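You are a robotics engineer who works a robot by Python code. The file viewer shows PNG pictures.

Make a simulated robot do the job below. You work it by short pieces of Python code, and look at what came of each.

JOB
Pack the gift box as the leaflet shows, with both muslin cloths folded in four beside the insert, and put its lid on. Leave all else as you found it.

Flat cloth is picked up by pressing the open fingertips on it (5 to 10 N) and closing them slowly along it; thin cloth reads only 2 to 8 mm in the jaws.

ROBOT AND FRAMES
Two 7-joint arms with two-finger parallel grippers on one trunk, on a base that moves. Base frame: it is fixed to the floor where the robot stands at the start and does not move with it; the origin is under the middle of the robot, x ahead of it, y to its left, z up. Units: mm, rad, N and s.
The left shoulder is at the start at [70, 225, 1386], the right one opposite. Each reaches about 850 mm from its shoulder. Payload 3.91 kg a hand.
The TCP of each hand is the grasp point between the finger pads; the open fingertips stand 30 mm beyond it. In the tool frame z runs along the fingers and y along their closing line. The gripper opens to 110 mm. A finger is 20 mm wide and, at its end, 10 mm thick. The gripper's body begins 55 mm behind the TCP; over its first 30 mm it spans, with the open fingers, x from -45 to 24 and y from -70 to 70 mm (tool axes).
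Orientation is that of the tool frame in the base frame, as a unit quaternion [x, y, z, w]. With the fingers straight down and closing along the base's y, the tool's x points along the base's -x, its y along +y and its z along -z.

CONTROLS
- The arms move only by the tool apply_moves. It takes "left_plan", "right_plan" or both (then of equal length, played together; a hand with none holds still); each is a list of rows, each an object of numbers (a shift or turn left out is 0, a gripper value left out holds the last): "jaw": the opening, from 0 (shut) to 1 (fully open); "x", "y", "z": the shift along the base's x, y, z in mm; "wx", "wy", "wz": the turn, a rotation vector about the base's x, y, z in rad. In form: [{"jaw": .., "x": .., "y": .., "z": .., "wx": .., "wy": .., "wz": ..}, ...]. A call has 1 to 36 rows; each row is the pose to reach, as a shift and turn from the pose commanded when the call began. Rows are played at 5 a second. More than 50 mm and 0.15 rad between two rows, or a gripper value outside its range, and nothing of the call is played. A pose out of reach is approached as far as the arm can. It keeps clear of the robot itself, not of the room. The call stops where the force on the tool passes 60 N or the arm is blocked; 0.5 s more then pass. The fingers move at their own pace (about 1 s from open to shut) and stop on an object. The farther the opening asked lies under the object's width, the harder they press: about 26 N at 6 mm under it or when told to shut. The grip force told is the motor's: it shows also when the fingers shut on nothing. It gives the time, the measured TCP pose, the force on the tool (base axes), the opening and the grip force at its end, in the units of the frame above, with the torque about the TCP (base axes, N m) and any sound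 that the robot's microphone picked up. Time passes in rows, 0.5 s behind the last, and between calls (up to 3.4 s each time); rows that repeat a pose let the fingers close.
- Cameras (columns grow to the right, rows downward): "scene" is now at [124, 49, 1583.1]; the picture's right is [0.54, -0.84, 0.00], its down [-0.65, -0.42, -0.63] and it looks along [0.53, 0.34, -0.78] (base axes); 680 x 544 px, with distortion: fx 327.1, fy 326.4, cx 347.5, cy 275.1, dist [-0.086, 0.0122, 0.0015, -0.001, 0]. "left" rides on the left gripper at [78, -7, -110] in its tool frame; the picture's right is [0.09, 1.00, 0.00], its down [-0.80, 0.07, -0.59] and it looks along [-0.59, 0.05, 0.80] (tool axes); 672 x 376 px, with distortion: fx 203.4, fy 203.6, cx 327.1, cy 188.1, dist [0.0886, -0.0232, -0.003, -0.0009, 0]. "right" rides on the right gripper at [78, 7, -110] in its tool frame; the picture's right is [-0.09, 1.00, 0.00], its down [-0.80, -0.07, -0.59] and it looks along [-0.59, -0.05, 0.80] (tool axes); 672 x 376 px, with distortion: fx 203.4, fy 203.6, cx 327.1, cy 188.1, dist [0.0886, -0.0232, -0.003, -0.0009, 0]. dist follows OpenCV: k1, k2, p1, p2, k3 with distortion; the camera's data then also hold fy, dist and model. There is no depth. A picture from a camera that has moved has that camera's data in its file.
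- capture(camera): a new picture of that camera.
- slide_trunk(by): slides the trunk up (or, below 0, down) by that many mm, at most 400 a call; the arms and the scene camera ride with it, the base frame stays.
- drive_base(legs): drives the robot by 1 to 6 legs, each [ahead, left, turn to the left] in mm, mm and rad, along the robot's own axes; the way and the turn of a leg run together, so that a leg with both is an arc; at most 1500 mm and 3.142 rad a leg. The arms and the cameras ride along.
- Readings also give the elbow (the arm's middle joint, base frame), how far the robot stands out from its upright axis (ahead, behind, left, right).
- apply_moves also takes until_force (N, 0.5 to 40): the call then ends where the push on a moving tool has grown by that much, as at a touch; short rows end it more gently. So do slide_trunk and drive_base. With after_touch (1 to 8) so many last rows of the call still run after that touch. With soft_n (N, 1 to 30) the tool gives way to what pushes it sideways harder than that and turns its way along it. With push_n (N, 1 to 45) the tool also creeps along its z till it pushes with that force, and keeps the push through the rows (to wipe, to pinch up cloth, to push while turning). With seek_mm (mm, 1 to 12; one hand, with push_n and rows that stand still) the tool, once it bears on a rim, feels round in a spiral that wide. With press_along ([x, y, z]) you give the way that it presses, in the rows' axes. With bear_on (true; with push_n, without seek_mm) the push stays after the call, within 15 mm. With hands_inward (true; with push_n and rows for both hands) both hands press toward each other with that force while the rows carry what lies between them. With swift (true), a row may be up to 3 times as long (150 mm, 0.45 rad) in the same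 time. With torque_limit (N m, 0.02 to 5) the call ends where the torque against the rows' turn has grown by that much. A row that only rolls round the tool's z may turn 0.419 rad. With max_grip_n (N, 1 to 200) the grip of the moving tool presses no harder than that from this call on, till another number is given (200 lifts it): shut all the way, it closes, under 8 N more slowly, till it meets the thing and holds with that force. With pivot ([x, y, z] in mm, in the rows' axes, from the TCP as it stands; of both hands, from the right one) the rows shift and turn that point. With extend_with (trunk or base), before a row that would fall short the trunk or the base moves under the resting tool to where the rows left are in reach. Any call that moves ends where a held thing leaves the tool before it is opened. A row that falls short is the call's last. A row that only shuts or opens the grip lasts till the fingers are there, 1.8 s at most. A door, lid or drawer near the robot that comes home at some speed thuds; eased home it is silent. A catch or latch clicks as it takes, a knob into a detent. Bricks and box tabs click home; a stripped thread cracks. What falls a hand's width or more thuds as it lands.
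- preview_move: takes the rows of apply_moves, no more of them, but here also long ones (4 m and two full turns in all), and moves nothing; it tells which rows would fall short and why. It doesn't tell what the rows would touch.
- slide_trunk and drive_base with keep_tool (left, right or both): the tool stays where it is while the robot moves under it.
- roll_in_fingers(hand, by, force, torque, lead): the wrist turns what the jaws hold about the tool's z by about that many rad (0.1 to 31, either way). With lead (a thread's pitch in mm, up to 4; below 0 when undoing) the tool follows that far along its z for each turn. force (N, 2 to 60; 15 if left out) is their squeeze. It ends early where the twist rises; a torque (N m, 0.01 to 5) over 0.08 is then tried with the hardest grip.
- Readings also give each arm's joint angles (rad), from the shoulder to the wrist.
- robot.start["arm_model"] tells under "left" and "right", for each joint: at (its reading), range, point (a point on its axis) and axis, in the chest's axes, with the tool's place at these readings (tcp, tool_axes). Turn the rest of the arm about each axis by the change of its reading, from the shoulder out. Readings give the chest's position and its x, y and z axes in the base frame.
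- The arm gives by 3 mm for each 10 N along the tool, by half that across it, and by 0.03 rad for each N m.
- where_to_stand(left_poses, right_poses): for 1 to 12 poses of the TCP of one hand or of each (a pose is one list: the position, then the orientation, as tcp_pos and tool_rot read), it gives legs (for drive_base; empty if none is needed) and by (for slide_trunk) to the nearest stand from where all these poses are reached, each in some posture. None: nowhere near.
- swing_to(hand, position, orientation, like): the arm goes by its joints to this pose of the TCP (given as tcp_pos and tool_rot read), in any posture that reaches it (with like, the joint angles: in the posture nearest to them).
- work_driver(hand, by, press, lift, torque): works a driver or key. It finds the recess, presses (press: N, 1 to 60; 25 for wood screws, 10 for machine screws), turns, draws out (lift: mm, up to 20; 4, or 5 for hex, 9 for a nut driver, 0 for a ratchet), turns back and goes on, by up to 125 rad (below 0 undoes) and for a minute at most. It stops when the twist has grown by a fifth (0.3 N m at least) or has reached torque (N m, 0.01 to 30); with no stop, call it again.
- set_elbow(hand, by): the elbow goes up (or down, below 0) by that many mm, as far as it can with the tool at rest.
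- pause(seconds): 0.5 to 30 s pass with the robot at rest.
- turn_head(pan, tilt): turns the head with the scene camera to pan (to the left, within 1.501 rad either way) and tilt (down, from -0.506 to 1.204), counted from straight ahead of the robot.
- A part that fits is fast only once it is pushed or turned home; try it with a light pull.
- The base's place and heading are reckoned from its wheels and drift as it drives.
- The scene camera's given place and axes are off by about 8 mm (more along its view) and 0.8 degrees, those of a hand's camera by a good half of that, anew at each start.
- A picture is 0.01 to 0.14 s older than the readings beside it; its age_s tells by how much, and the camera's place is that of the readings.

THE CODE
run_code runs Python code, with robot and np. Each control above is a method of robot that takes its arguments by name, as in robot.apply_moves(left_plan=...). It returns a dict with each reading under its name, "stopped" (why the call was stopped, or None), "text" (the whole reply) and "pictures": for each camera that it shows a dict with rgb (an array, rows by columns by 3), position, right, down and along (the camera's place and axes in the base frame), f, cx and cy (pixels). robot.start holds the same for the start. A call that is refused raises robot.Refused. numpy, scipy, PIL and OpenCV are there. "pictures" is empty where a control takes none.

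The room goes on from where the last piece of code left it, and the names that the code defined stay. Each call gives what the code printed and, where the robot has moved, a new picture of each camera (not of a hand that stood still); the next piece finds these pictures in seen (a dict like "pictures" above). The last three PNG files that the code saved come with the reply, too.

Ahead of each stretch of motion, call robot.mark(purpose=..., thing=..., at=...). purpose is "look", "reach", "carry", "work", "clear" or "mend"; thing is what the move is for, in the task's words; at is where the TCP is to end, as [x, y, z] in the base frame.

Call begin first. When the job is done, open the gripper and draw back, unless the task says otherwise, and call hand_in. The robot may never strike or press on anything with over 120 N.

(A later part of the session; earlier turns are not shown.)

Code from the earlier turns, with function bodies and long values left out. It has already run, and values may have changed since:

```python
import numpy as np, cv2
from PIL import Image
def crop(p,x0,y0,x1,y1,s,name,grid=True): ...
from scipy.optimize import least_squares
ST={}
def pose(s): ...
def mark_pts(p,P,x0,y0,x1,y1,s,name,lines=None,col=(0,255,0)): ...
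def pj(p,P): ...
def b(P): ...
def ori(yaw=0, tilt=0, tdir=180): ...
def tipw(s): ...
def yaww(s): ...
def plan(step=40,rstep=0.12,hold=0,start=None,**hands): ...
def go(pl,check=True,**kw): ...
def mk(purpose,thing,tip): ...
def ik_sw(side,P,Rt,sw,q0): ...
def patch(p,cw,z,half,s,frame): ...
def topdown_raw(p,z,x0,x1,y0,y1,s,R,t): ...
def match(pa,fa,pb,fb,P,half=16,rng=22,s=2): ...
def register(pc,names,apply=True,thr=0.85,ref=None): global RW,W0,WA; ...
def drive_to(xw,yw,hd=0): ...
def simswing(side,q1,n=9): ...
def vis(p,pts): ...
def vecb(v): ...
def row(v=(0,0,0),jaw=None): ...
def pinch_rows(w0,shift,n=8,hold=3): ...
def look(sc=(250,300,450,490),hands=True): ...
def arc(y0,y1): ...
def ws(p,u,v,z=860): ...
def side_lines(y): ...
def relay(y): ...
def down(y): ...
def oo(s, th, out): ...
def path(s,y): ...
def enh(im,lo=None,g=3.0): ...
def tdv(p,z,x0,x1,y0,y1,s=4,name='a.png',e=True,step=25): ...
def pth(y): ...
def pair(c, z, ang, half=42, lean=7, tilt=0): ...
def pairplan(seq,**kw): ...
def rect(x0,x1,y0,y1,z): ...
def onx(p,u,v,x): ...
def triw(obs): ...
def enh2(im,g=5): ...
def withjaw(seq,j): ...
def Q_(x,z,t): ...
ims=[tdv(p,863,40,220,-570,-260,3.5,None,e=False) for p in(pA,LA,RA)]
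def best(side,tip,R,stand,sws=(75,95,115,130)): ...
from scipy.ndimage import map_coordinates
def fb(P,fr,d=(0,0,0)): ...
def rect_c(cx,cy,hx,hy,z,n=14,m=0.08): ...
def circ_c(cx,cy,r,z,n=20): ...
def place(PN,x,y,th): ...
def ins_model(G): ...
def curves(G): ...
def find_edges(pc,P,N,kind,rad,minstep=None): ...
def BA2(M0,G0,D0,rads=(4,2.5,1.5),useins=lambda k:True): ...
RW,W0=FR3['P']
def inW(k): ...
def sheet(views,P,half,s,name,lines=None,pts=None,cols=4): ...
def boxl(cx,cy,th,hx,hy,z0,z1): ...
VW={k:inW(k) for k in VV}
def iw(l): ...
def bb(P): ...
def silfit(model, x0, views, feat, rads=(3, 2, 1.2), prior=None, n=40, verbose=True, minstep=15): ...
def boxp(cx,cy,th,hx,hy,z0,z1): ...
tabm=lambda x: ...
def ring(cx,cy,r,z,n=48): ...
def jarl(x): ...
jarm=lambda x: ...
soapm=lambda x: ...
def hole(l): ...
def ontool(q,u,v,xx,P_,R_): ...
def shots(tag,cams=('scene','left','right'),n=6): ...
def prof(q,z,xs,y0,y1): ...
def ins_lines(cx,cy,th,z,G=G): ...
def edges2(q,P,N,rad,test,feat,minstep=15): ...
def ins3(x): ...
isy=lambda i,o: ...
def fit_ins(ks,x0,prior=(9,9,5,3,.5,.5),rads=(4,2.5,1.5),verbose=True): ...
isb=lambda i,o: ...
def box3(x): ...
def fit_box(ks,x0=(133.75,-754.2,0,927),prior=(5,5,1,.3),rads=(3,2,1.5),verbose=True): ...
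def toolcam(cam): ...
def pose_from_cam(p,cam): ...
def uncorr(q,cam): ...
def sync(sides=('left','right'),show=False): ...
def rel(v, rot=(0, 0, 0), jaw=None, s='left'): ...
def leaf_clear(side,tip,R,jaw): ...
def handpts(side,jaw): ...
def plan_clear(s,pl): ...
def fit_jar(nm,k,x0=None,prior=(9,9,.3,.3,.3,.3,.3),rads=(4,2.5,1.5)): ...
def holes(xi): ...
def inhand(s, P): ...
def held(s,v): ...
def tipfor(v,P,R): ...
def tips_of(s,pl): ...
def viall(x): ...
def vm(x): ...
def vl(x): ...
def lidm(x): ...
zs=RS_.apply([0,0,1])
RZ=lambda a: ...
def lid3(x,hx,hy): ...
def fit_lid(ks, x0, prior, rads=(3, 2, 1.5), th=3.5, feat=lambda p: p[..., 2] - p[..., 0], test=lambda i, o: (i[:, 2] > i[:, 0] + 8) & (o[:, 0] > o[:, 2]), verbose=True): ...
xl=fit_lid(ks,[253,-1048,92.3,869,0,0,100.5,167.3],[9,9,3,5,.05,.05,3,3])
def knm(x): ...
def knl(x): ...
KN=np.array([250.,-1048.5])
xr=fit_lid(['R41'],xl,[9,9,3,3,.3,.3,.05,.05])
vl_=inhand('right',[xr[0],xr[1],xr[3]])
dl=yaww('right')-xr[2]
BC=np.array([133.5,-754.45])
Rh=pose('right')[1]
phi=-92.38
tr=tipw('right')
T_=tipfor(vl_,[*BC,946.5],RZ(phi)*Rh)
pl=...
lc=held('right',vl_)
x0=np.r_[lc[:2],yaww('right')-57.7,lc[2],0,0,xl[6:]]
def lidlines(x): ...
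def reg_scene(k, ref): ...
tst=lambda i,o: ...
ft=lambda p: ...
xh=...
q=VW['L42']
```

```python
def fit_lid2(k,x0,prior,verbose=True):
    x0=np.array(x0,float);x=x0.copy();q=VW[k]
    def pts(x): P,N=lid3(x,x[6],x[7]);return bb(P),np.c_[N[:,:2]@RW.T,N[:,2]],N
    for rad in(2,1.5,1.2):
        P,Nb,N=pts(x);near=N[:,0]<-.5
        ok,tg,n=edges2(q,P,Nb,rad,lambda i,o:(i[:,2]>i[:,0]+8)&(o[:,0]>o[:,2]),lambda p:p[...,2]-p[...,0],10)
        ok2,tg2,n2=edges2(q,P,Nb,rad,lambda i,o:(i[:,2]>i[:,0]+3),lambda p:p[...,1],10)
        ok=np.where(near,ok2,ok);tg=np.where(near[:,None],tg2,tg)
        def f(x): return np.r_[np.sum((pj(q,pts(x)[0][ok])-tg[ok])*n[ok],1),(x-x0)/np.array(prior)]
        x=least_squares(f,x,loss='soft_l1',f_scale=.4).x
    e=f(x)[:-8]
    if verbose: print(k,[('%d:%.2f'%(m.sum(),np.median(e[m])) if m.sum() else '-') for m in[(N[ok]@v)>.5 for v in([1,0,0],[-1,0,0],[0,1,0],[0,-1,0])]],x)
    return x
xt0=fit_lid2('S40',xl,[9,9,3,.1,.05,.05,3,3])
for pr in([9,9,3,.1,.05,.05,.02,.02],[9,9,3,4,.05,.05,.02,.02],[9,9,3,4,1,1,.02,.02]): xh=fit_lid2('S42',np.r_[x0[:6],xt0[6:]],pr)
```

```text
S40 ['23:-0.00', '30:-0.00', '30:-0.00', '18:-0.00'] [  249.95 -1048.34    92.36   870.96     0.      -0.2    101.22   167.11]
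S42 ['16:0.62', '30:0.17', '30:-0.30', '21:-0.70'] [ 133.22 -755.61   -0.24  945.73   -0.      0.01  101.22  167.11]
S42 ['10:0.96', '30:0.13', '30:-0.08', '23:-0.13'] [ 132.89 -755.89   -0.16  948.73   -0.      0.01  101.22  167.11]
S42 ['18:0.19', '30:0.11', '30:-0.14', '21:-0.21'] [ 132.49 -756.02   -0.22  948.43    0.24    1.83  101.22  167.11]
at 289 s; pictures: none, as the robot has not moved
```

```python
mk('carry','lid',[133.3,-754.5,937])
d=[.4,1.25]
rows=[rel([*d,-z_],(0,0,.25),s='right') for z_ in(1.5,3.5,5.5,7.5,9.5,11.5,13.5,15.5,17.5,19.5)]
r=go(dict(right_plan=rows),until_force=8)
sync(show=True);s_=shots('43',n=8)
lc=held('right',vl_);print('lid by hand',lc,yaww('right')-57.7,ST['right_wrist_torque'])
x0=np.r_[lc[:2],yaww('right')-57.7,lc[2],0,0,xt0[6:]]
xh=fit_lid2('S43',x0,[9,9,3,.1,.05,.05,.02,.02])
crop(VW['S43'],245,385,460,535,6,'a.png');crop(VW['L43'],400,0,672,240,5,'b.png')
```

```text
t 291.4 stopped: stopped in row 10 (right hand): the force on the tool changed by as much as was asked; the commanded pose now lies on the row's line, as far along as the tool got ["right joints allow a turn about the tool's z of: [0.873, -5.585]", "stopped in row 10 (right hand): the force on the tool changed by as much as was asked; the commanded pose now lies on the row's line, as far along as the tool got"]
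  left tip [  69.04 -438.81  974.7 ] yaw -169.90 tilt 0.2 F [-0.54 -0.02  0.7 ] w 59.6 g 0.0 q [1.751, 1.499, -2.302, 2.379, -1.161, -0.382, -0.588]
  right tip [ 133.66 -754.31  941.1 ] yaw 57.78 tilt 0.3 F [ 0.75 -0.27 -3.  ] w 27.3 g 25.9 q [1.421, 0.241, -1.95, 1.887, -1.22, -0.267, 2.18]
  settled left [  69.77 -440.51  973.56] yaw -170.00 lean [-0.17 -0.04]
  settled right [ 133.53 -753.39  940.48] yaw 57.90 lean [ 0.03 -0.05]
lid by hand [ 133.87 -753.14  934.52] 0.2026170638467164 [-0.1, -0.05, -0.08]
S43 ['18:0.70', '30:0.15', '30:-0.31', '24:-0.49'] [ 134.12 -755.06    0.06  934.53   -0.      0.01  101.22  167.11]
at 291 s; pictures: scene, right, a.png, b.png
```

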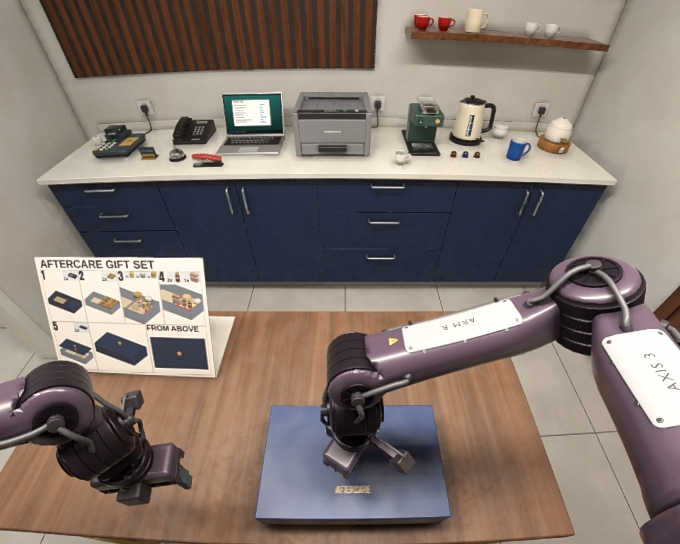

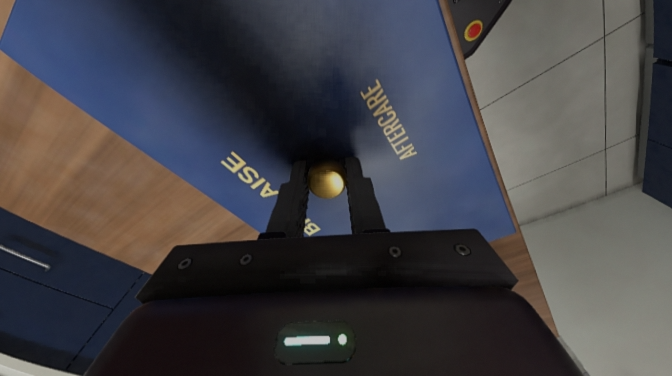

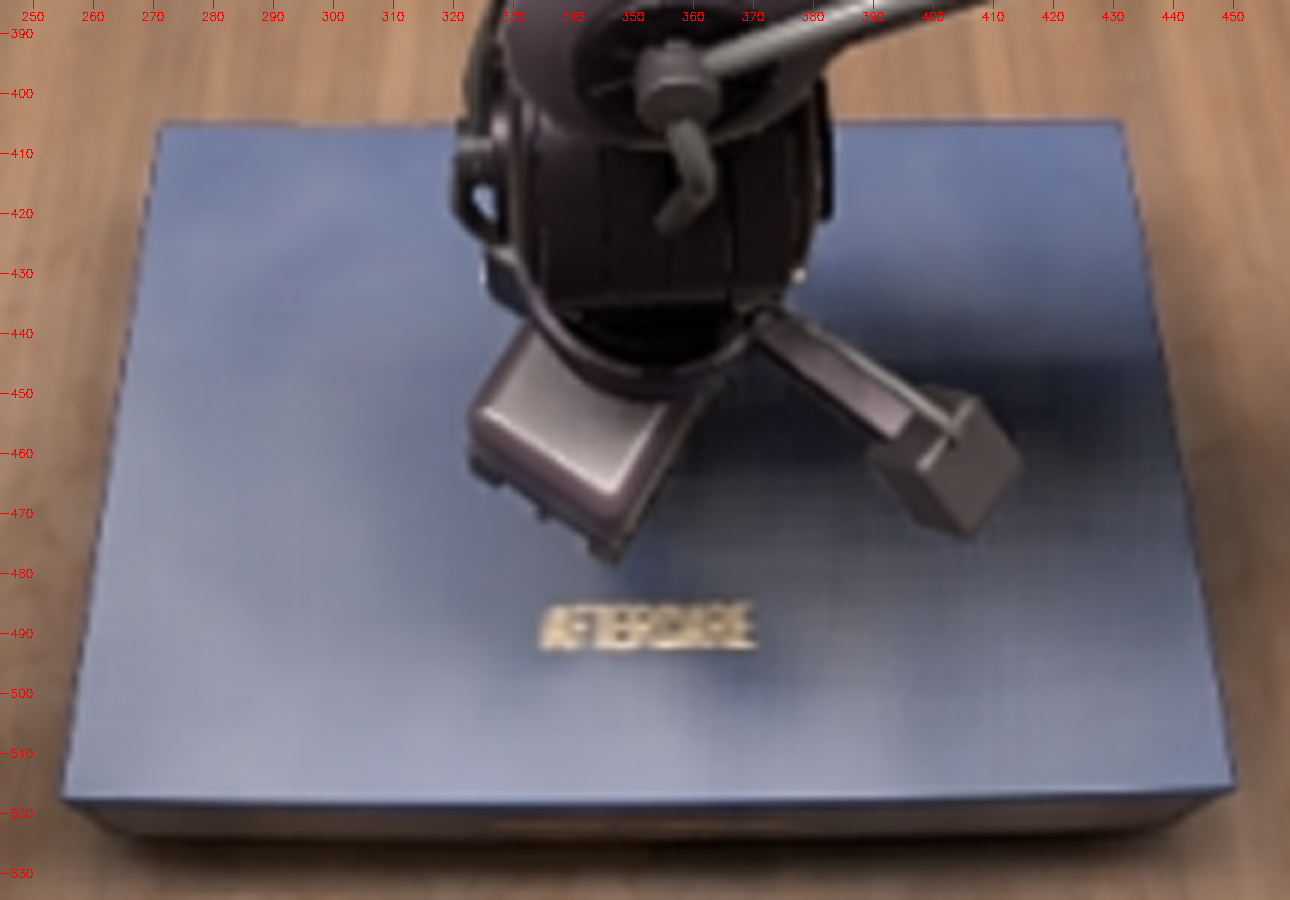

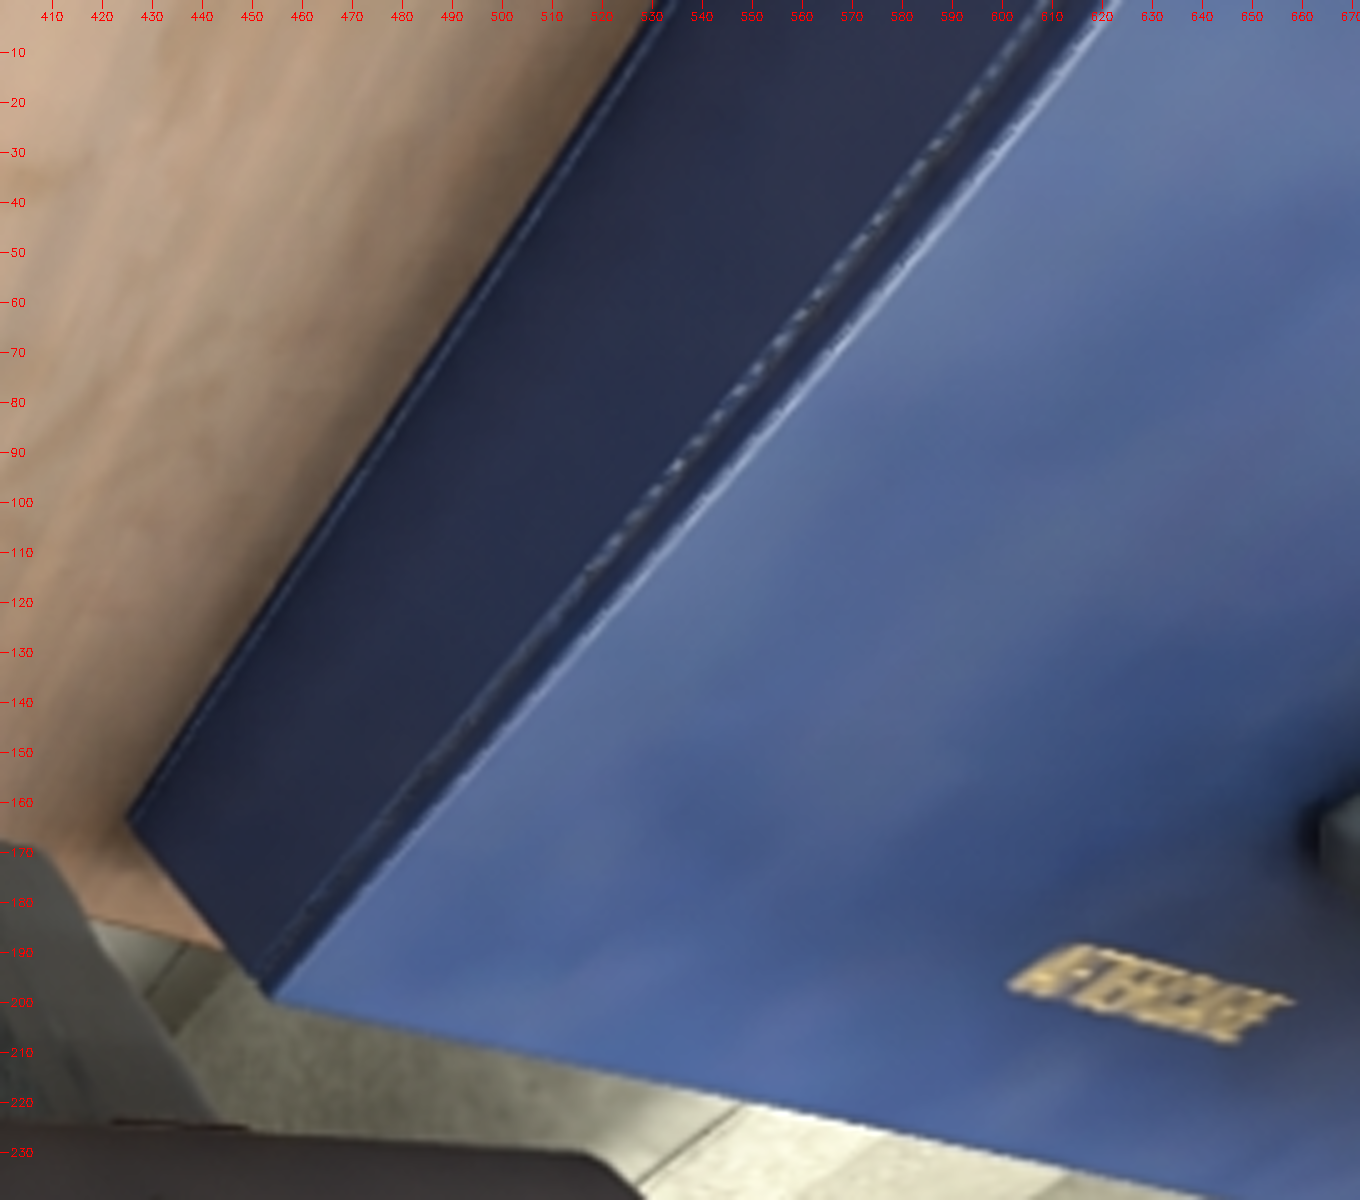

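```python
mk('work','lid',[133.5,-754,936])
r=go(dict(right_plan=[row()]*7),push_n=20)
print(r['text'])
sync(show=True);s_=shots('44',n=8)
lc=held('right',vl_);print('lid by hand',lc,yaww('right')-57.7,ST['right_wrist_torque'])
xh=fit_lid2('S44',np.r_[133.5,-754.5,0,931.5,0,0,xt0[6:]],[9,9,3,.1,.05,.05,.02,.02])
crop(VW['L44'],400,0,672,240,5,'b.png')
```

```text
t 293.0 stopped: None ["right joints allow a turn about the tool's z of: [0.873, -5.585]"]
  left tip [  68.66 -438.87  974.8 ] yaw -169.90 tilt 0.1 F [-0.62  0.64 -0.3 ] w 59.6 g 0.0 q [1.751, 1.497, -2.302, 2.377, -1.159, -0.38, -0.59]
  right tip [ 133.72 -754.37  940.8 ] yaw 57.85 tilt 0.3 F [ 1.32 -0.47 18.  ] w 27.3 g 26.2 q [1.417, 0.241, -1.948, 1.883, -1.22, -0.271, 2.173]
time: 293.0
left_tcp_pos: [897.6, 373.4, 1004.8]
left_tool_rot: [-0.256, 0.967, -0.001, 0.0]
left_contact_force: [0.8, -0.4, -0.3]
left_mean force: [-0.28, 0.1, 0.07]
left_wrist_torque: [0.0, 0.01, -0.01]
left_width: 59.6
left_grasp_force: 0.0
left_joint angles: [1.751, 1.497, -2.302, 2.377, -1.159, -0.38, -0.59]
left_elbow: [1109.5, 211.2, 1381.6]
right_tcp_pos: [730.8, 648.8, 970.8]
right_tool_rot: [0.78, 0.625, -0.001, -0.002]
right_contact_force: [-1.4, 0.0, 18.0]
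right_mean force: [-1.5, 0.16, 14.41]
right_wrist_torque: [0.04, -0.1, -0.05]
right_width: 27.3
right_grasp_force: 26.2
right_joint angles: [1.417, 0.241, -1.948, 1.883, -1.22, -0.271, 2.173]
right_elbow: [609.1, 889.7, 1332.1]
right joints allow a turn about the tool's z of: [0.873, -5.585]
trunk travel left (down, up): [-881.0, 59.0]
robot x, y, heading: [1039.8, 746.9, -2.813]
stands out: [427.0, 265.0, 595.0, 341.0]
chest position: [1038.8, 739.7, 1385.7]
chest axes: [[-0.9459, -0.3245, -0.0022], [0.3245, -0.9459, -0.0014], [-0.0016, -0.0021, 1.0]]
head pan, tilt: [0.0, 0.799]
  settled left [  70.18 -438.96  974.81] yaw -169.95 lean [-0.07 -0.01]
  settled right [ 133.56 -753.42  940.15] yaw 57.95 lean [0.14 0.03]
lid by hand [ 133.9  -753.16  934.19] 0.2522369576924888 [0.04, -0.1, -0.05]
S44 ['18:0.30', '30:0.10', '30:-0.08', '6:-1.21'] [ 134.57 -753.91   -0.04  931.5    -0.      0.    101.22  167.11]
at 293 s; pictures: scene, b.png
```

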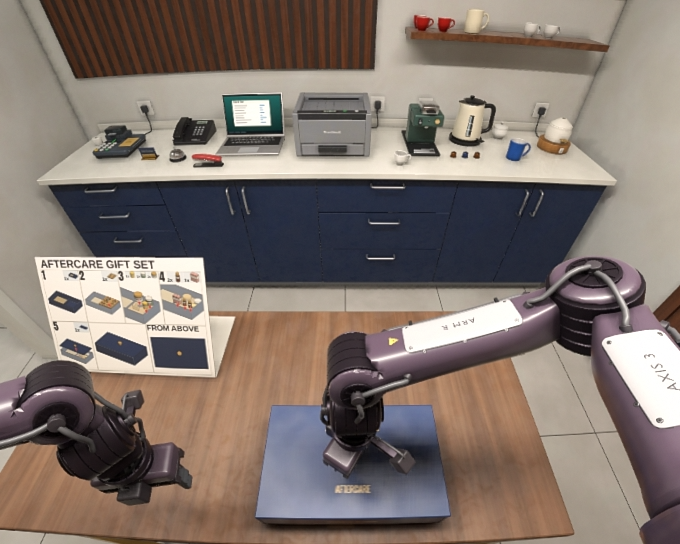

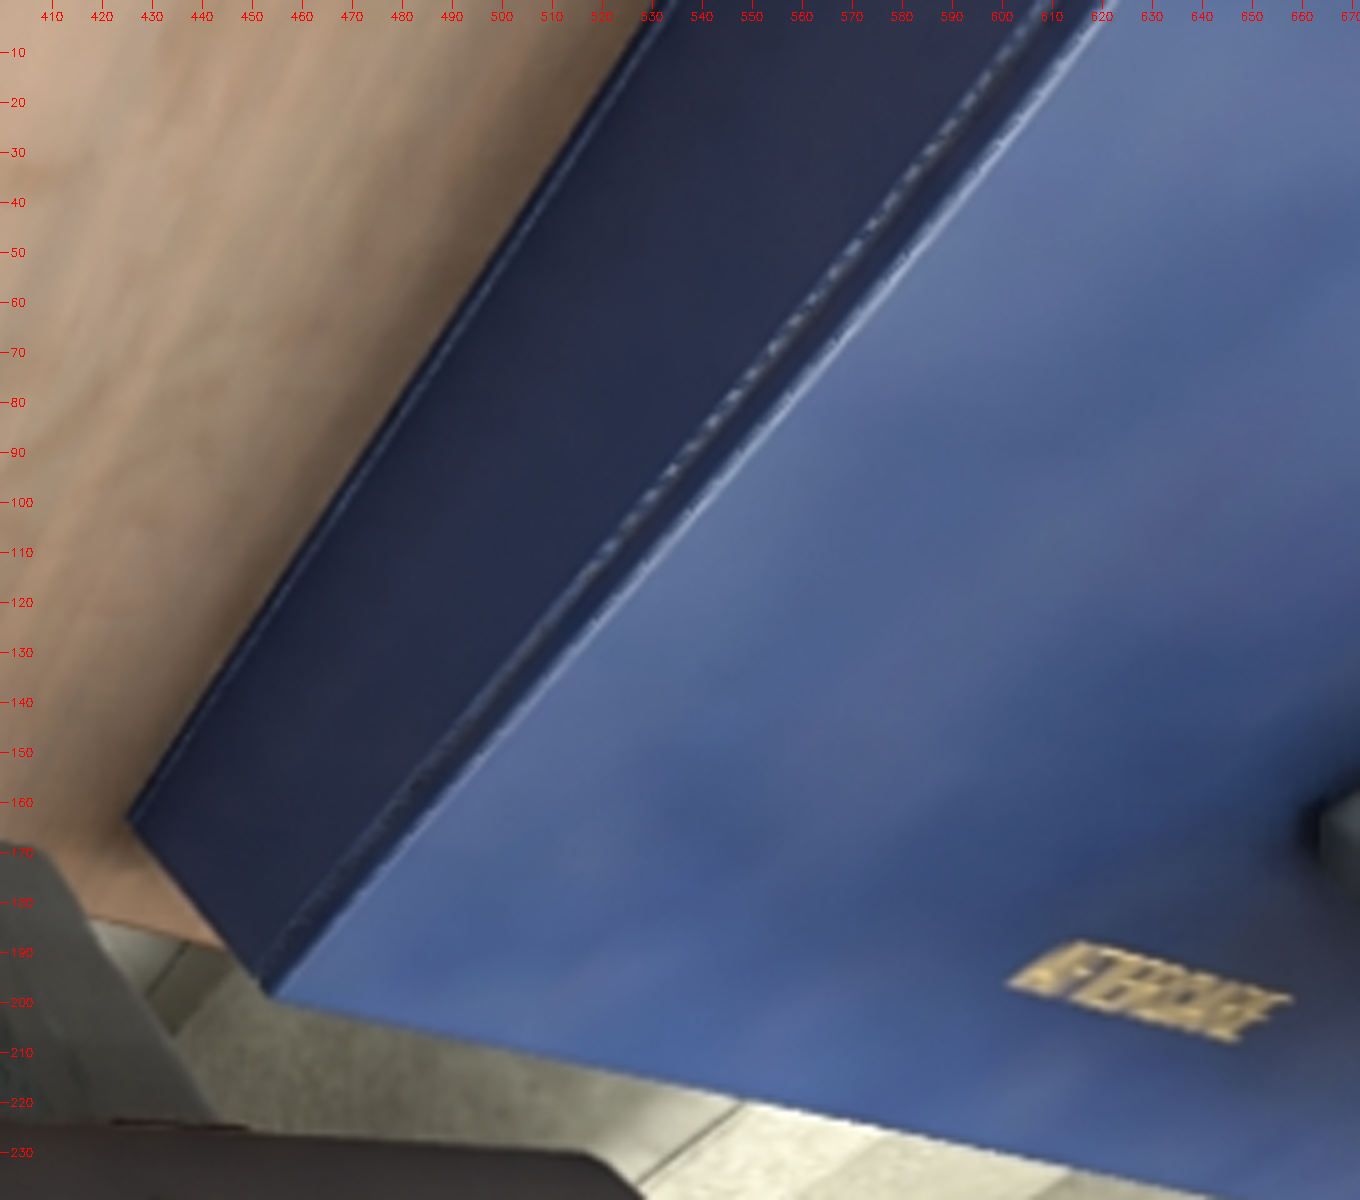

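```python
import matplotlib
def sideprof(q,xs,zs,y=-587.3):
    out=[]
    for x_ in xs:
        uv=pj(q,bb(np.c_[np.full(len(zs),x_),np.full(len(zs),y),zs]));out.append(np.stack([map_coordinates(q['rgb'][...,k].astype(float),[uv[:,1],uv[:,0]],order=3) for k in range(3)],-1))
    return np.array(out)
zs=np.arange(915,958,.1);xs_=np.arange(20,190,.2)
ims=[]
for k in['L40','L42','L43','L44']:
    a_=sideprof(VW[k],xs_,zs).transpose(1,0,2)[::-1];a_=np.clip(255*(np.clip(a_,0,255)/255)**.6*1.2,0,255).astype('u1').copy()
    for z_ in range(920,956,5): cv2.putText(a_,str(z_),(0,int((zs[-1]-z_)*10)+4),0,.4,(255,0,0),1);cv2.line(a_,(30,int((zs[-1]-z_)*10)),(40,int((zs[-1]-z_)*10)),(255,0,0),1)
    cv2.putText(a_,k,(760,20),0,.6,(255,255,0),1);ims.append(a_)
Image.fromarray(np.vstack([np.hstack(ims[:2]),np.hstack(ims[2:])])).save('a.png')
```

```text
Traceback (most recent call last):
  File "code149", line 1, in <module>
    import matplotlib
ModuleNotFoundError: No module named 'matplotlib'
at 293 s; pictures: none, as the robot has not moved
```

```python
def sideprof(q,xs,zs,y=-587.3):
    out=[]
    for x_ in xs:
        uv=pj(q,bb(np.c_[np.full(len(zs),x_),np.full(len(zs),y),zs]));out.append(uv)
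    uv=np.array(out);return np.stack([map_coordinates(q['rgb'][...,k].astype(float),[uv[...,1],uv[...,0]],order=3) for k in range(3)],-1)
zs=np.arange(915,958,.1);xs_=np.arange(20,190,.2)
ims=[]
for k in['L40','L42','L43','L44']:
    a_=sideprof(VW[k],xs_,zs).transpose(1,0,2)[::-1];a_=np.clip(255*(np.clip(a_,0,255)/255)**.6*1.2,0,255).astype('u1').copy()
    for z_ in range(920,956,5): cv2.putText(a_,str(z_),(0,int((zs[-1]-z_)*10)+4),0,.4,(255,0,0),1);cv2.line(a_,(30,int((zs[-1]-z_)*10)),(40,int((zs[-1]-z_)*10)),(255,0,0),1)
    cv2.putText(a_,k,(760,20),0,.6,(255,255,0),1);ims.append(a_)
Image.fromarray(np.vstack([np.hstack(ims[:2]),np.hstack(ims[2:])])).save('a.png')
```

```text
at 293 s; pictures: a.png
```

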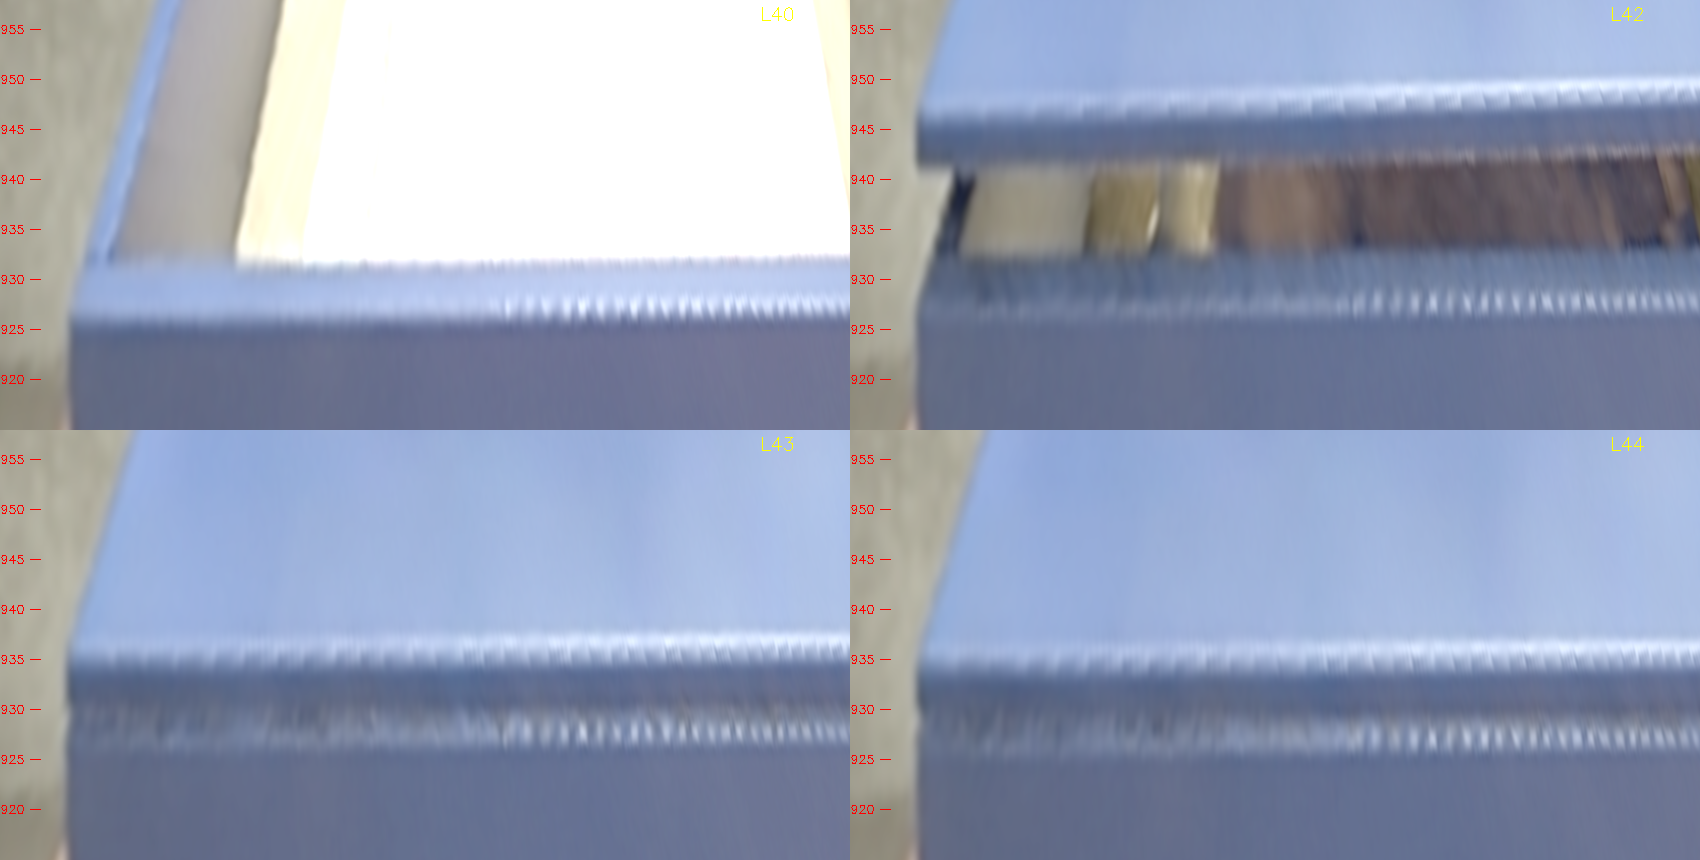

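```python
mk('clear','lid',[80,-1060,990])
r=go(dict(right_plan=[row(jaw=48)]));sync()
tr=tipw('right');Rh=pose('right')[1]
pl=plan(step=38,right=[([*tr[:2],985],Rh,52),([122,-815,1008],Rh,58),([80,-1060,990],ori(40),70)])
r=go(pl);sync(show=True);s_=shots('45',n=8)
for pr in([9,9,3,4,.05,.05,.02,.02],[9,9,3,4,1,1,.02,.02]): xh=fit_lid2('S45',np.r_[133.5,-754.5,0,934.5,0,0,100.7,167.3],pr)
ims=[]
for k,y_ in[('L45',-587.3),('R45',-921.7)]:
    a_=sideprof(VW[k],xs_,zs,y_).transpose(1,0,2)[::-1];a_=np.clip(255*(np.clip(a_,0,255)/255)**.6*1.2,0,255).astype('u1').copy()
    for z_ in range(920,956,5): cv2.putText(a_,str(z_),(0,int((zs[-1]-z_)*10)+4),0,.4,(255,0,0),1)
    cv2.putText(a_,k,(760,20),0,.6,(255,255,0),1);ims.append(a_)
Image.fromarray(np.hstack(ims)).save('a.png')
crop(VW['S45'],0,240,620,544,2.4,'b.png',grid=False) if False else Image.fromarray(cv2.resize(VW['S45']['rgb'][240:,:620],None,fx=2.4,fy=2.4,interpolation=cv2.INTER_CUBIC)).save('b.png')
crop(VW['R45'],400,0,672,300,4,'c.png')
```

```text
t 294.9 stopped: None ["right joints allow a turn about the tool's z of: [0.873, -5.585]"]
  left tip [  68.95 -438.77  974.7 ] yaw -169.90 tilt 0.2 F [1.02 0.17 0.7 ] w 59.6 g 0.1 q [1.751, 1.499, -2.302, 2.379, -1.159, -0.38, -0.588]
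  right tip [ 133.72 -754.35  941.4 ] yaw 57.85 tilt 0.3 F [0.29 0.22 0.3 ] w 48.6 g 0.0 q [1.419, 0.241, -1.946, 1.885, -1.225, -0.269, 2.178]
t 298.8 stopped: None ["right joints allow a turn about the tool's z of: [1.396, -4.538]"]
  left tip [  69.93 -440.44  974.8 ] yaw -169.90 tilt 0.3 F [ 0.19 -0.07  1.1 ] w 59.6 g 0.1 q [1.754, 1.499, -2.299, 2.377, -1.164, -0.375, -0.59]
  right tip [   82.59 -1063.21   980.7 ] yaw 39.93 tilt 0.4 F [-0.03  0.22  0.  ] w 69.9 g 0.1 q [1.649, 1.532, -2.133, 2.32, -1.204, -0.323, 1.59]
  settled left [  69.4  -441.04  973.31] yaw -170.07 lean [-0.07  0.01]
  settled right [   82.1  -1061.45   980.91] yaw 40.03 lean [ 0.08 -0.11]
S45 ['30:0.50', '30:0.20', '30:-0.21', '30:-0.25'] [ 133.3  -755.21   -0.    935.66    0.      0.01  100.7   167.3 ]
S45 ['30:0.10', '30:0.01', '30:-0.10', '30:-0.09'] [ 133.08 -755.38    0.01  936.73    0.21    1.53  100.7   167.3 ]
at 299 s; pictures: scene, right, a.png, b.png, c.png
```

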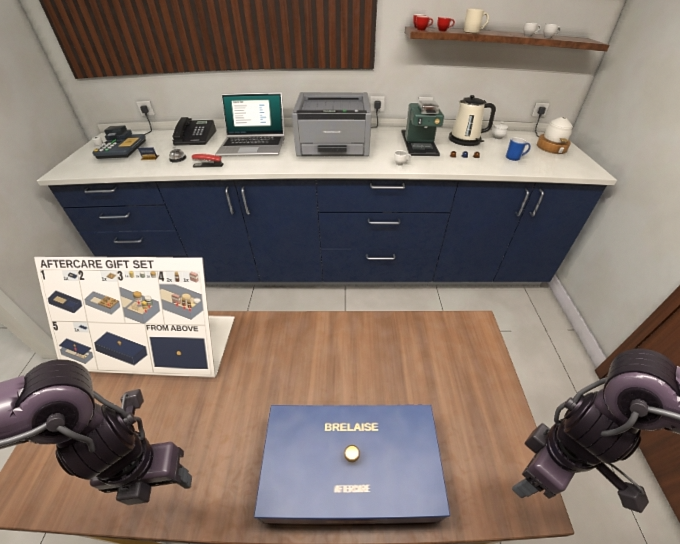

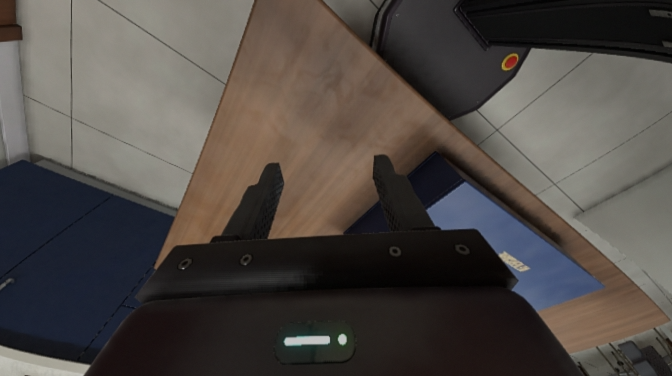

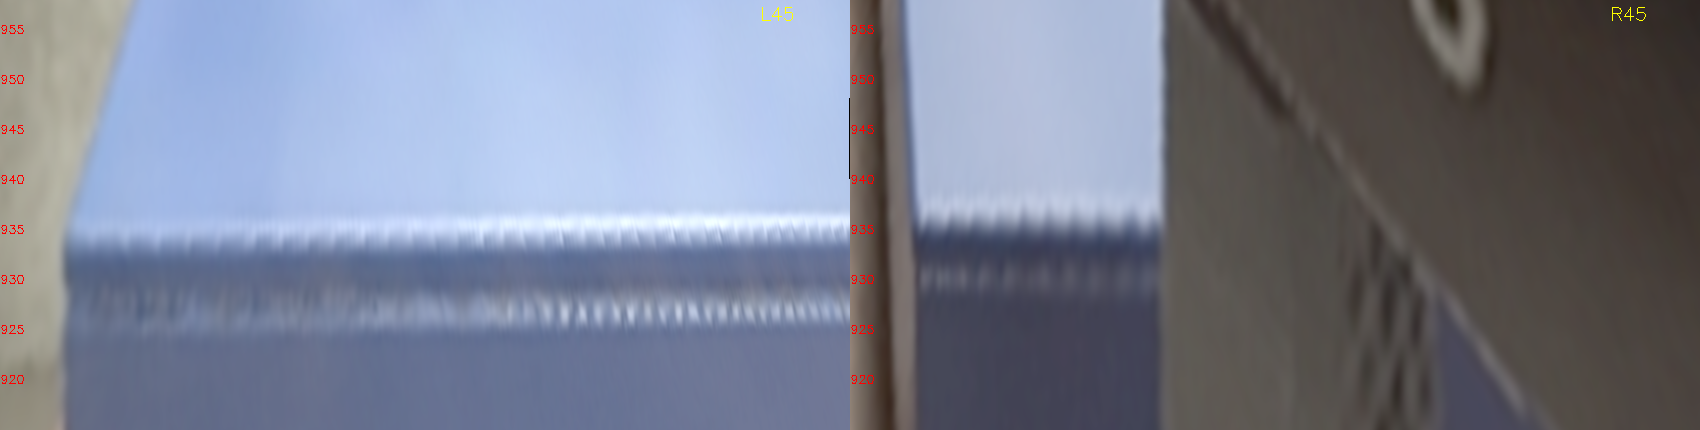

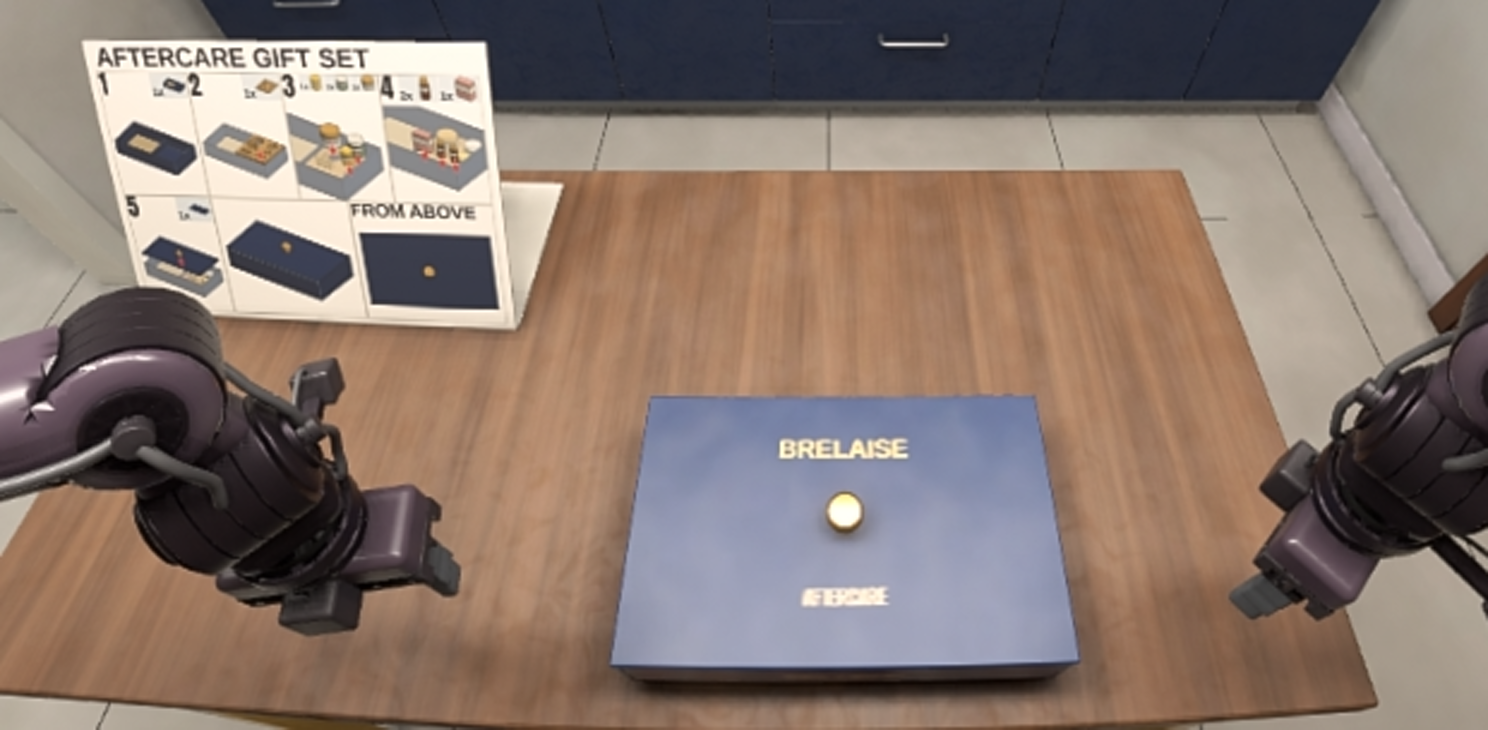

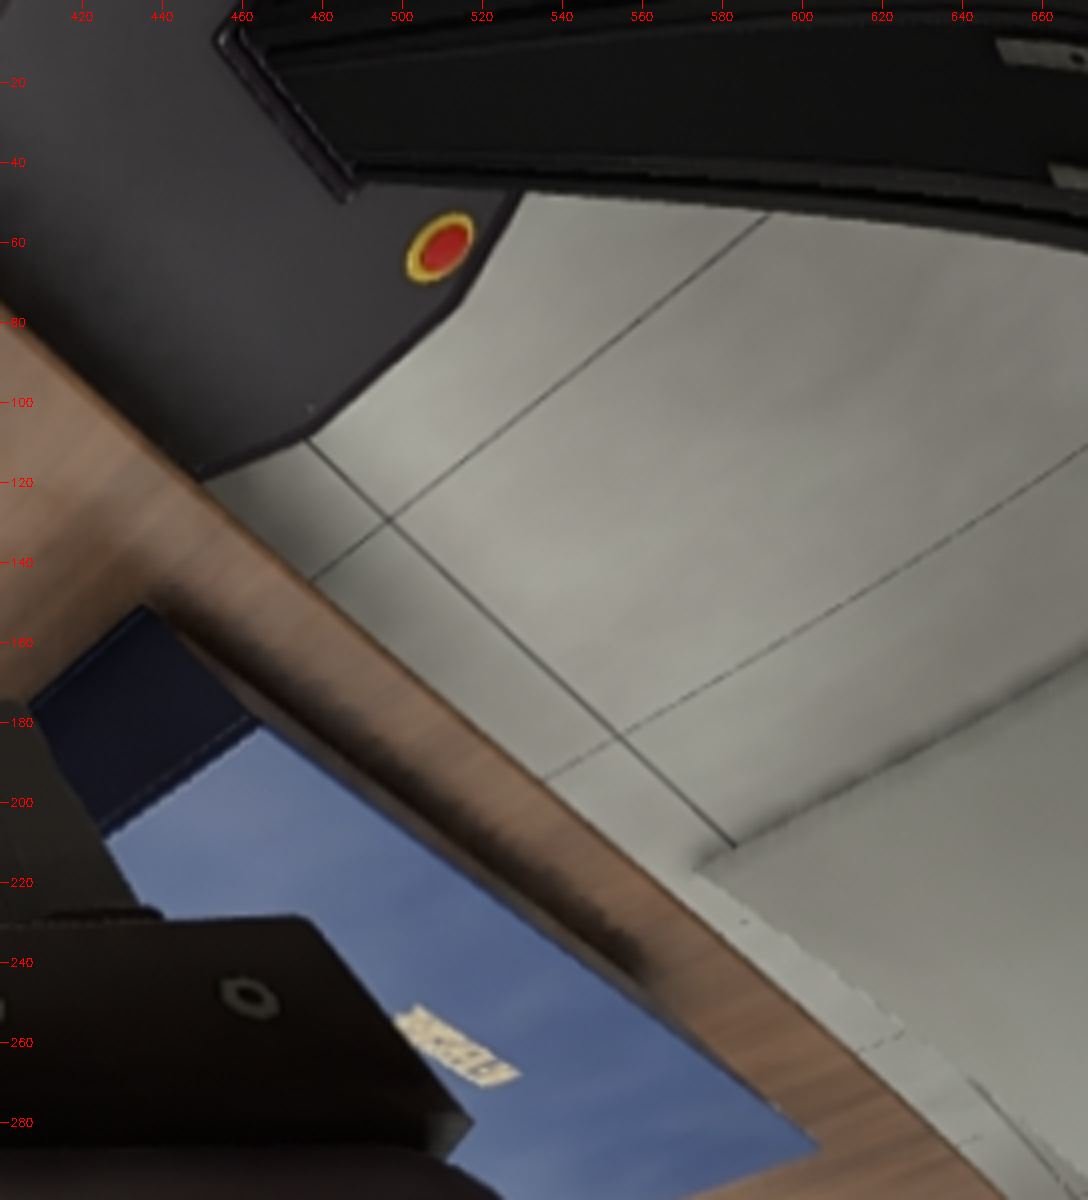

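Request:
hand_in()

```text
Handed in.
```

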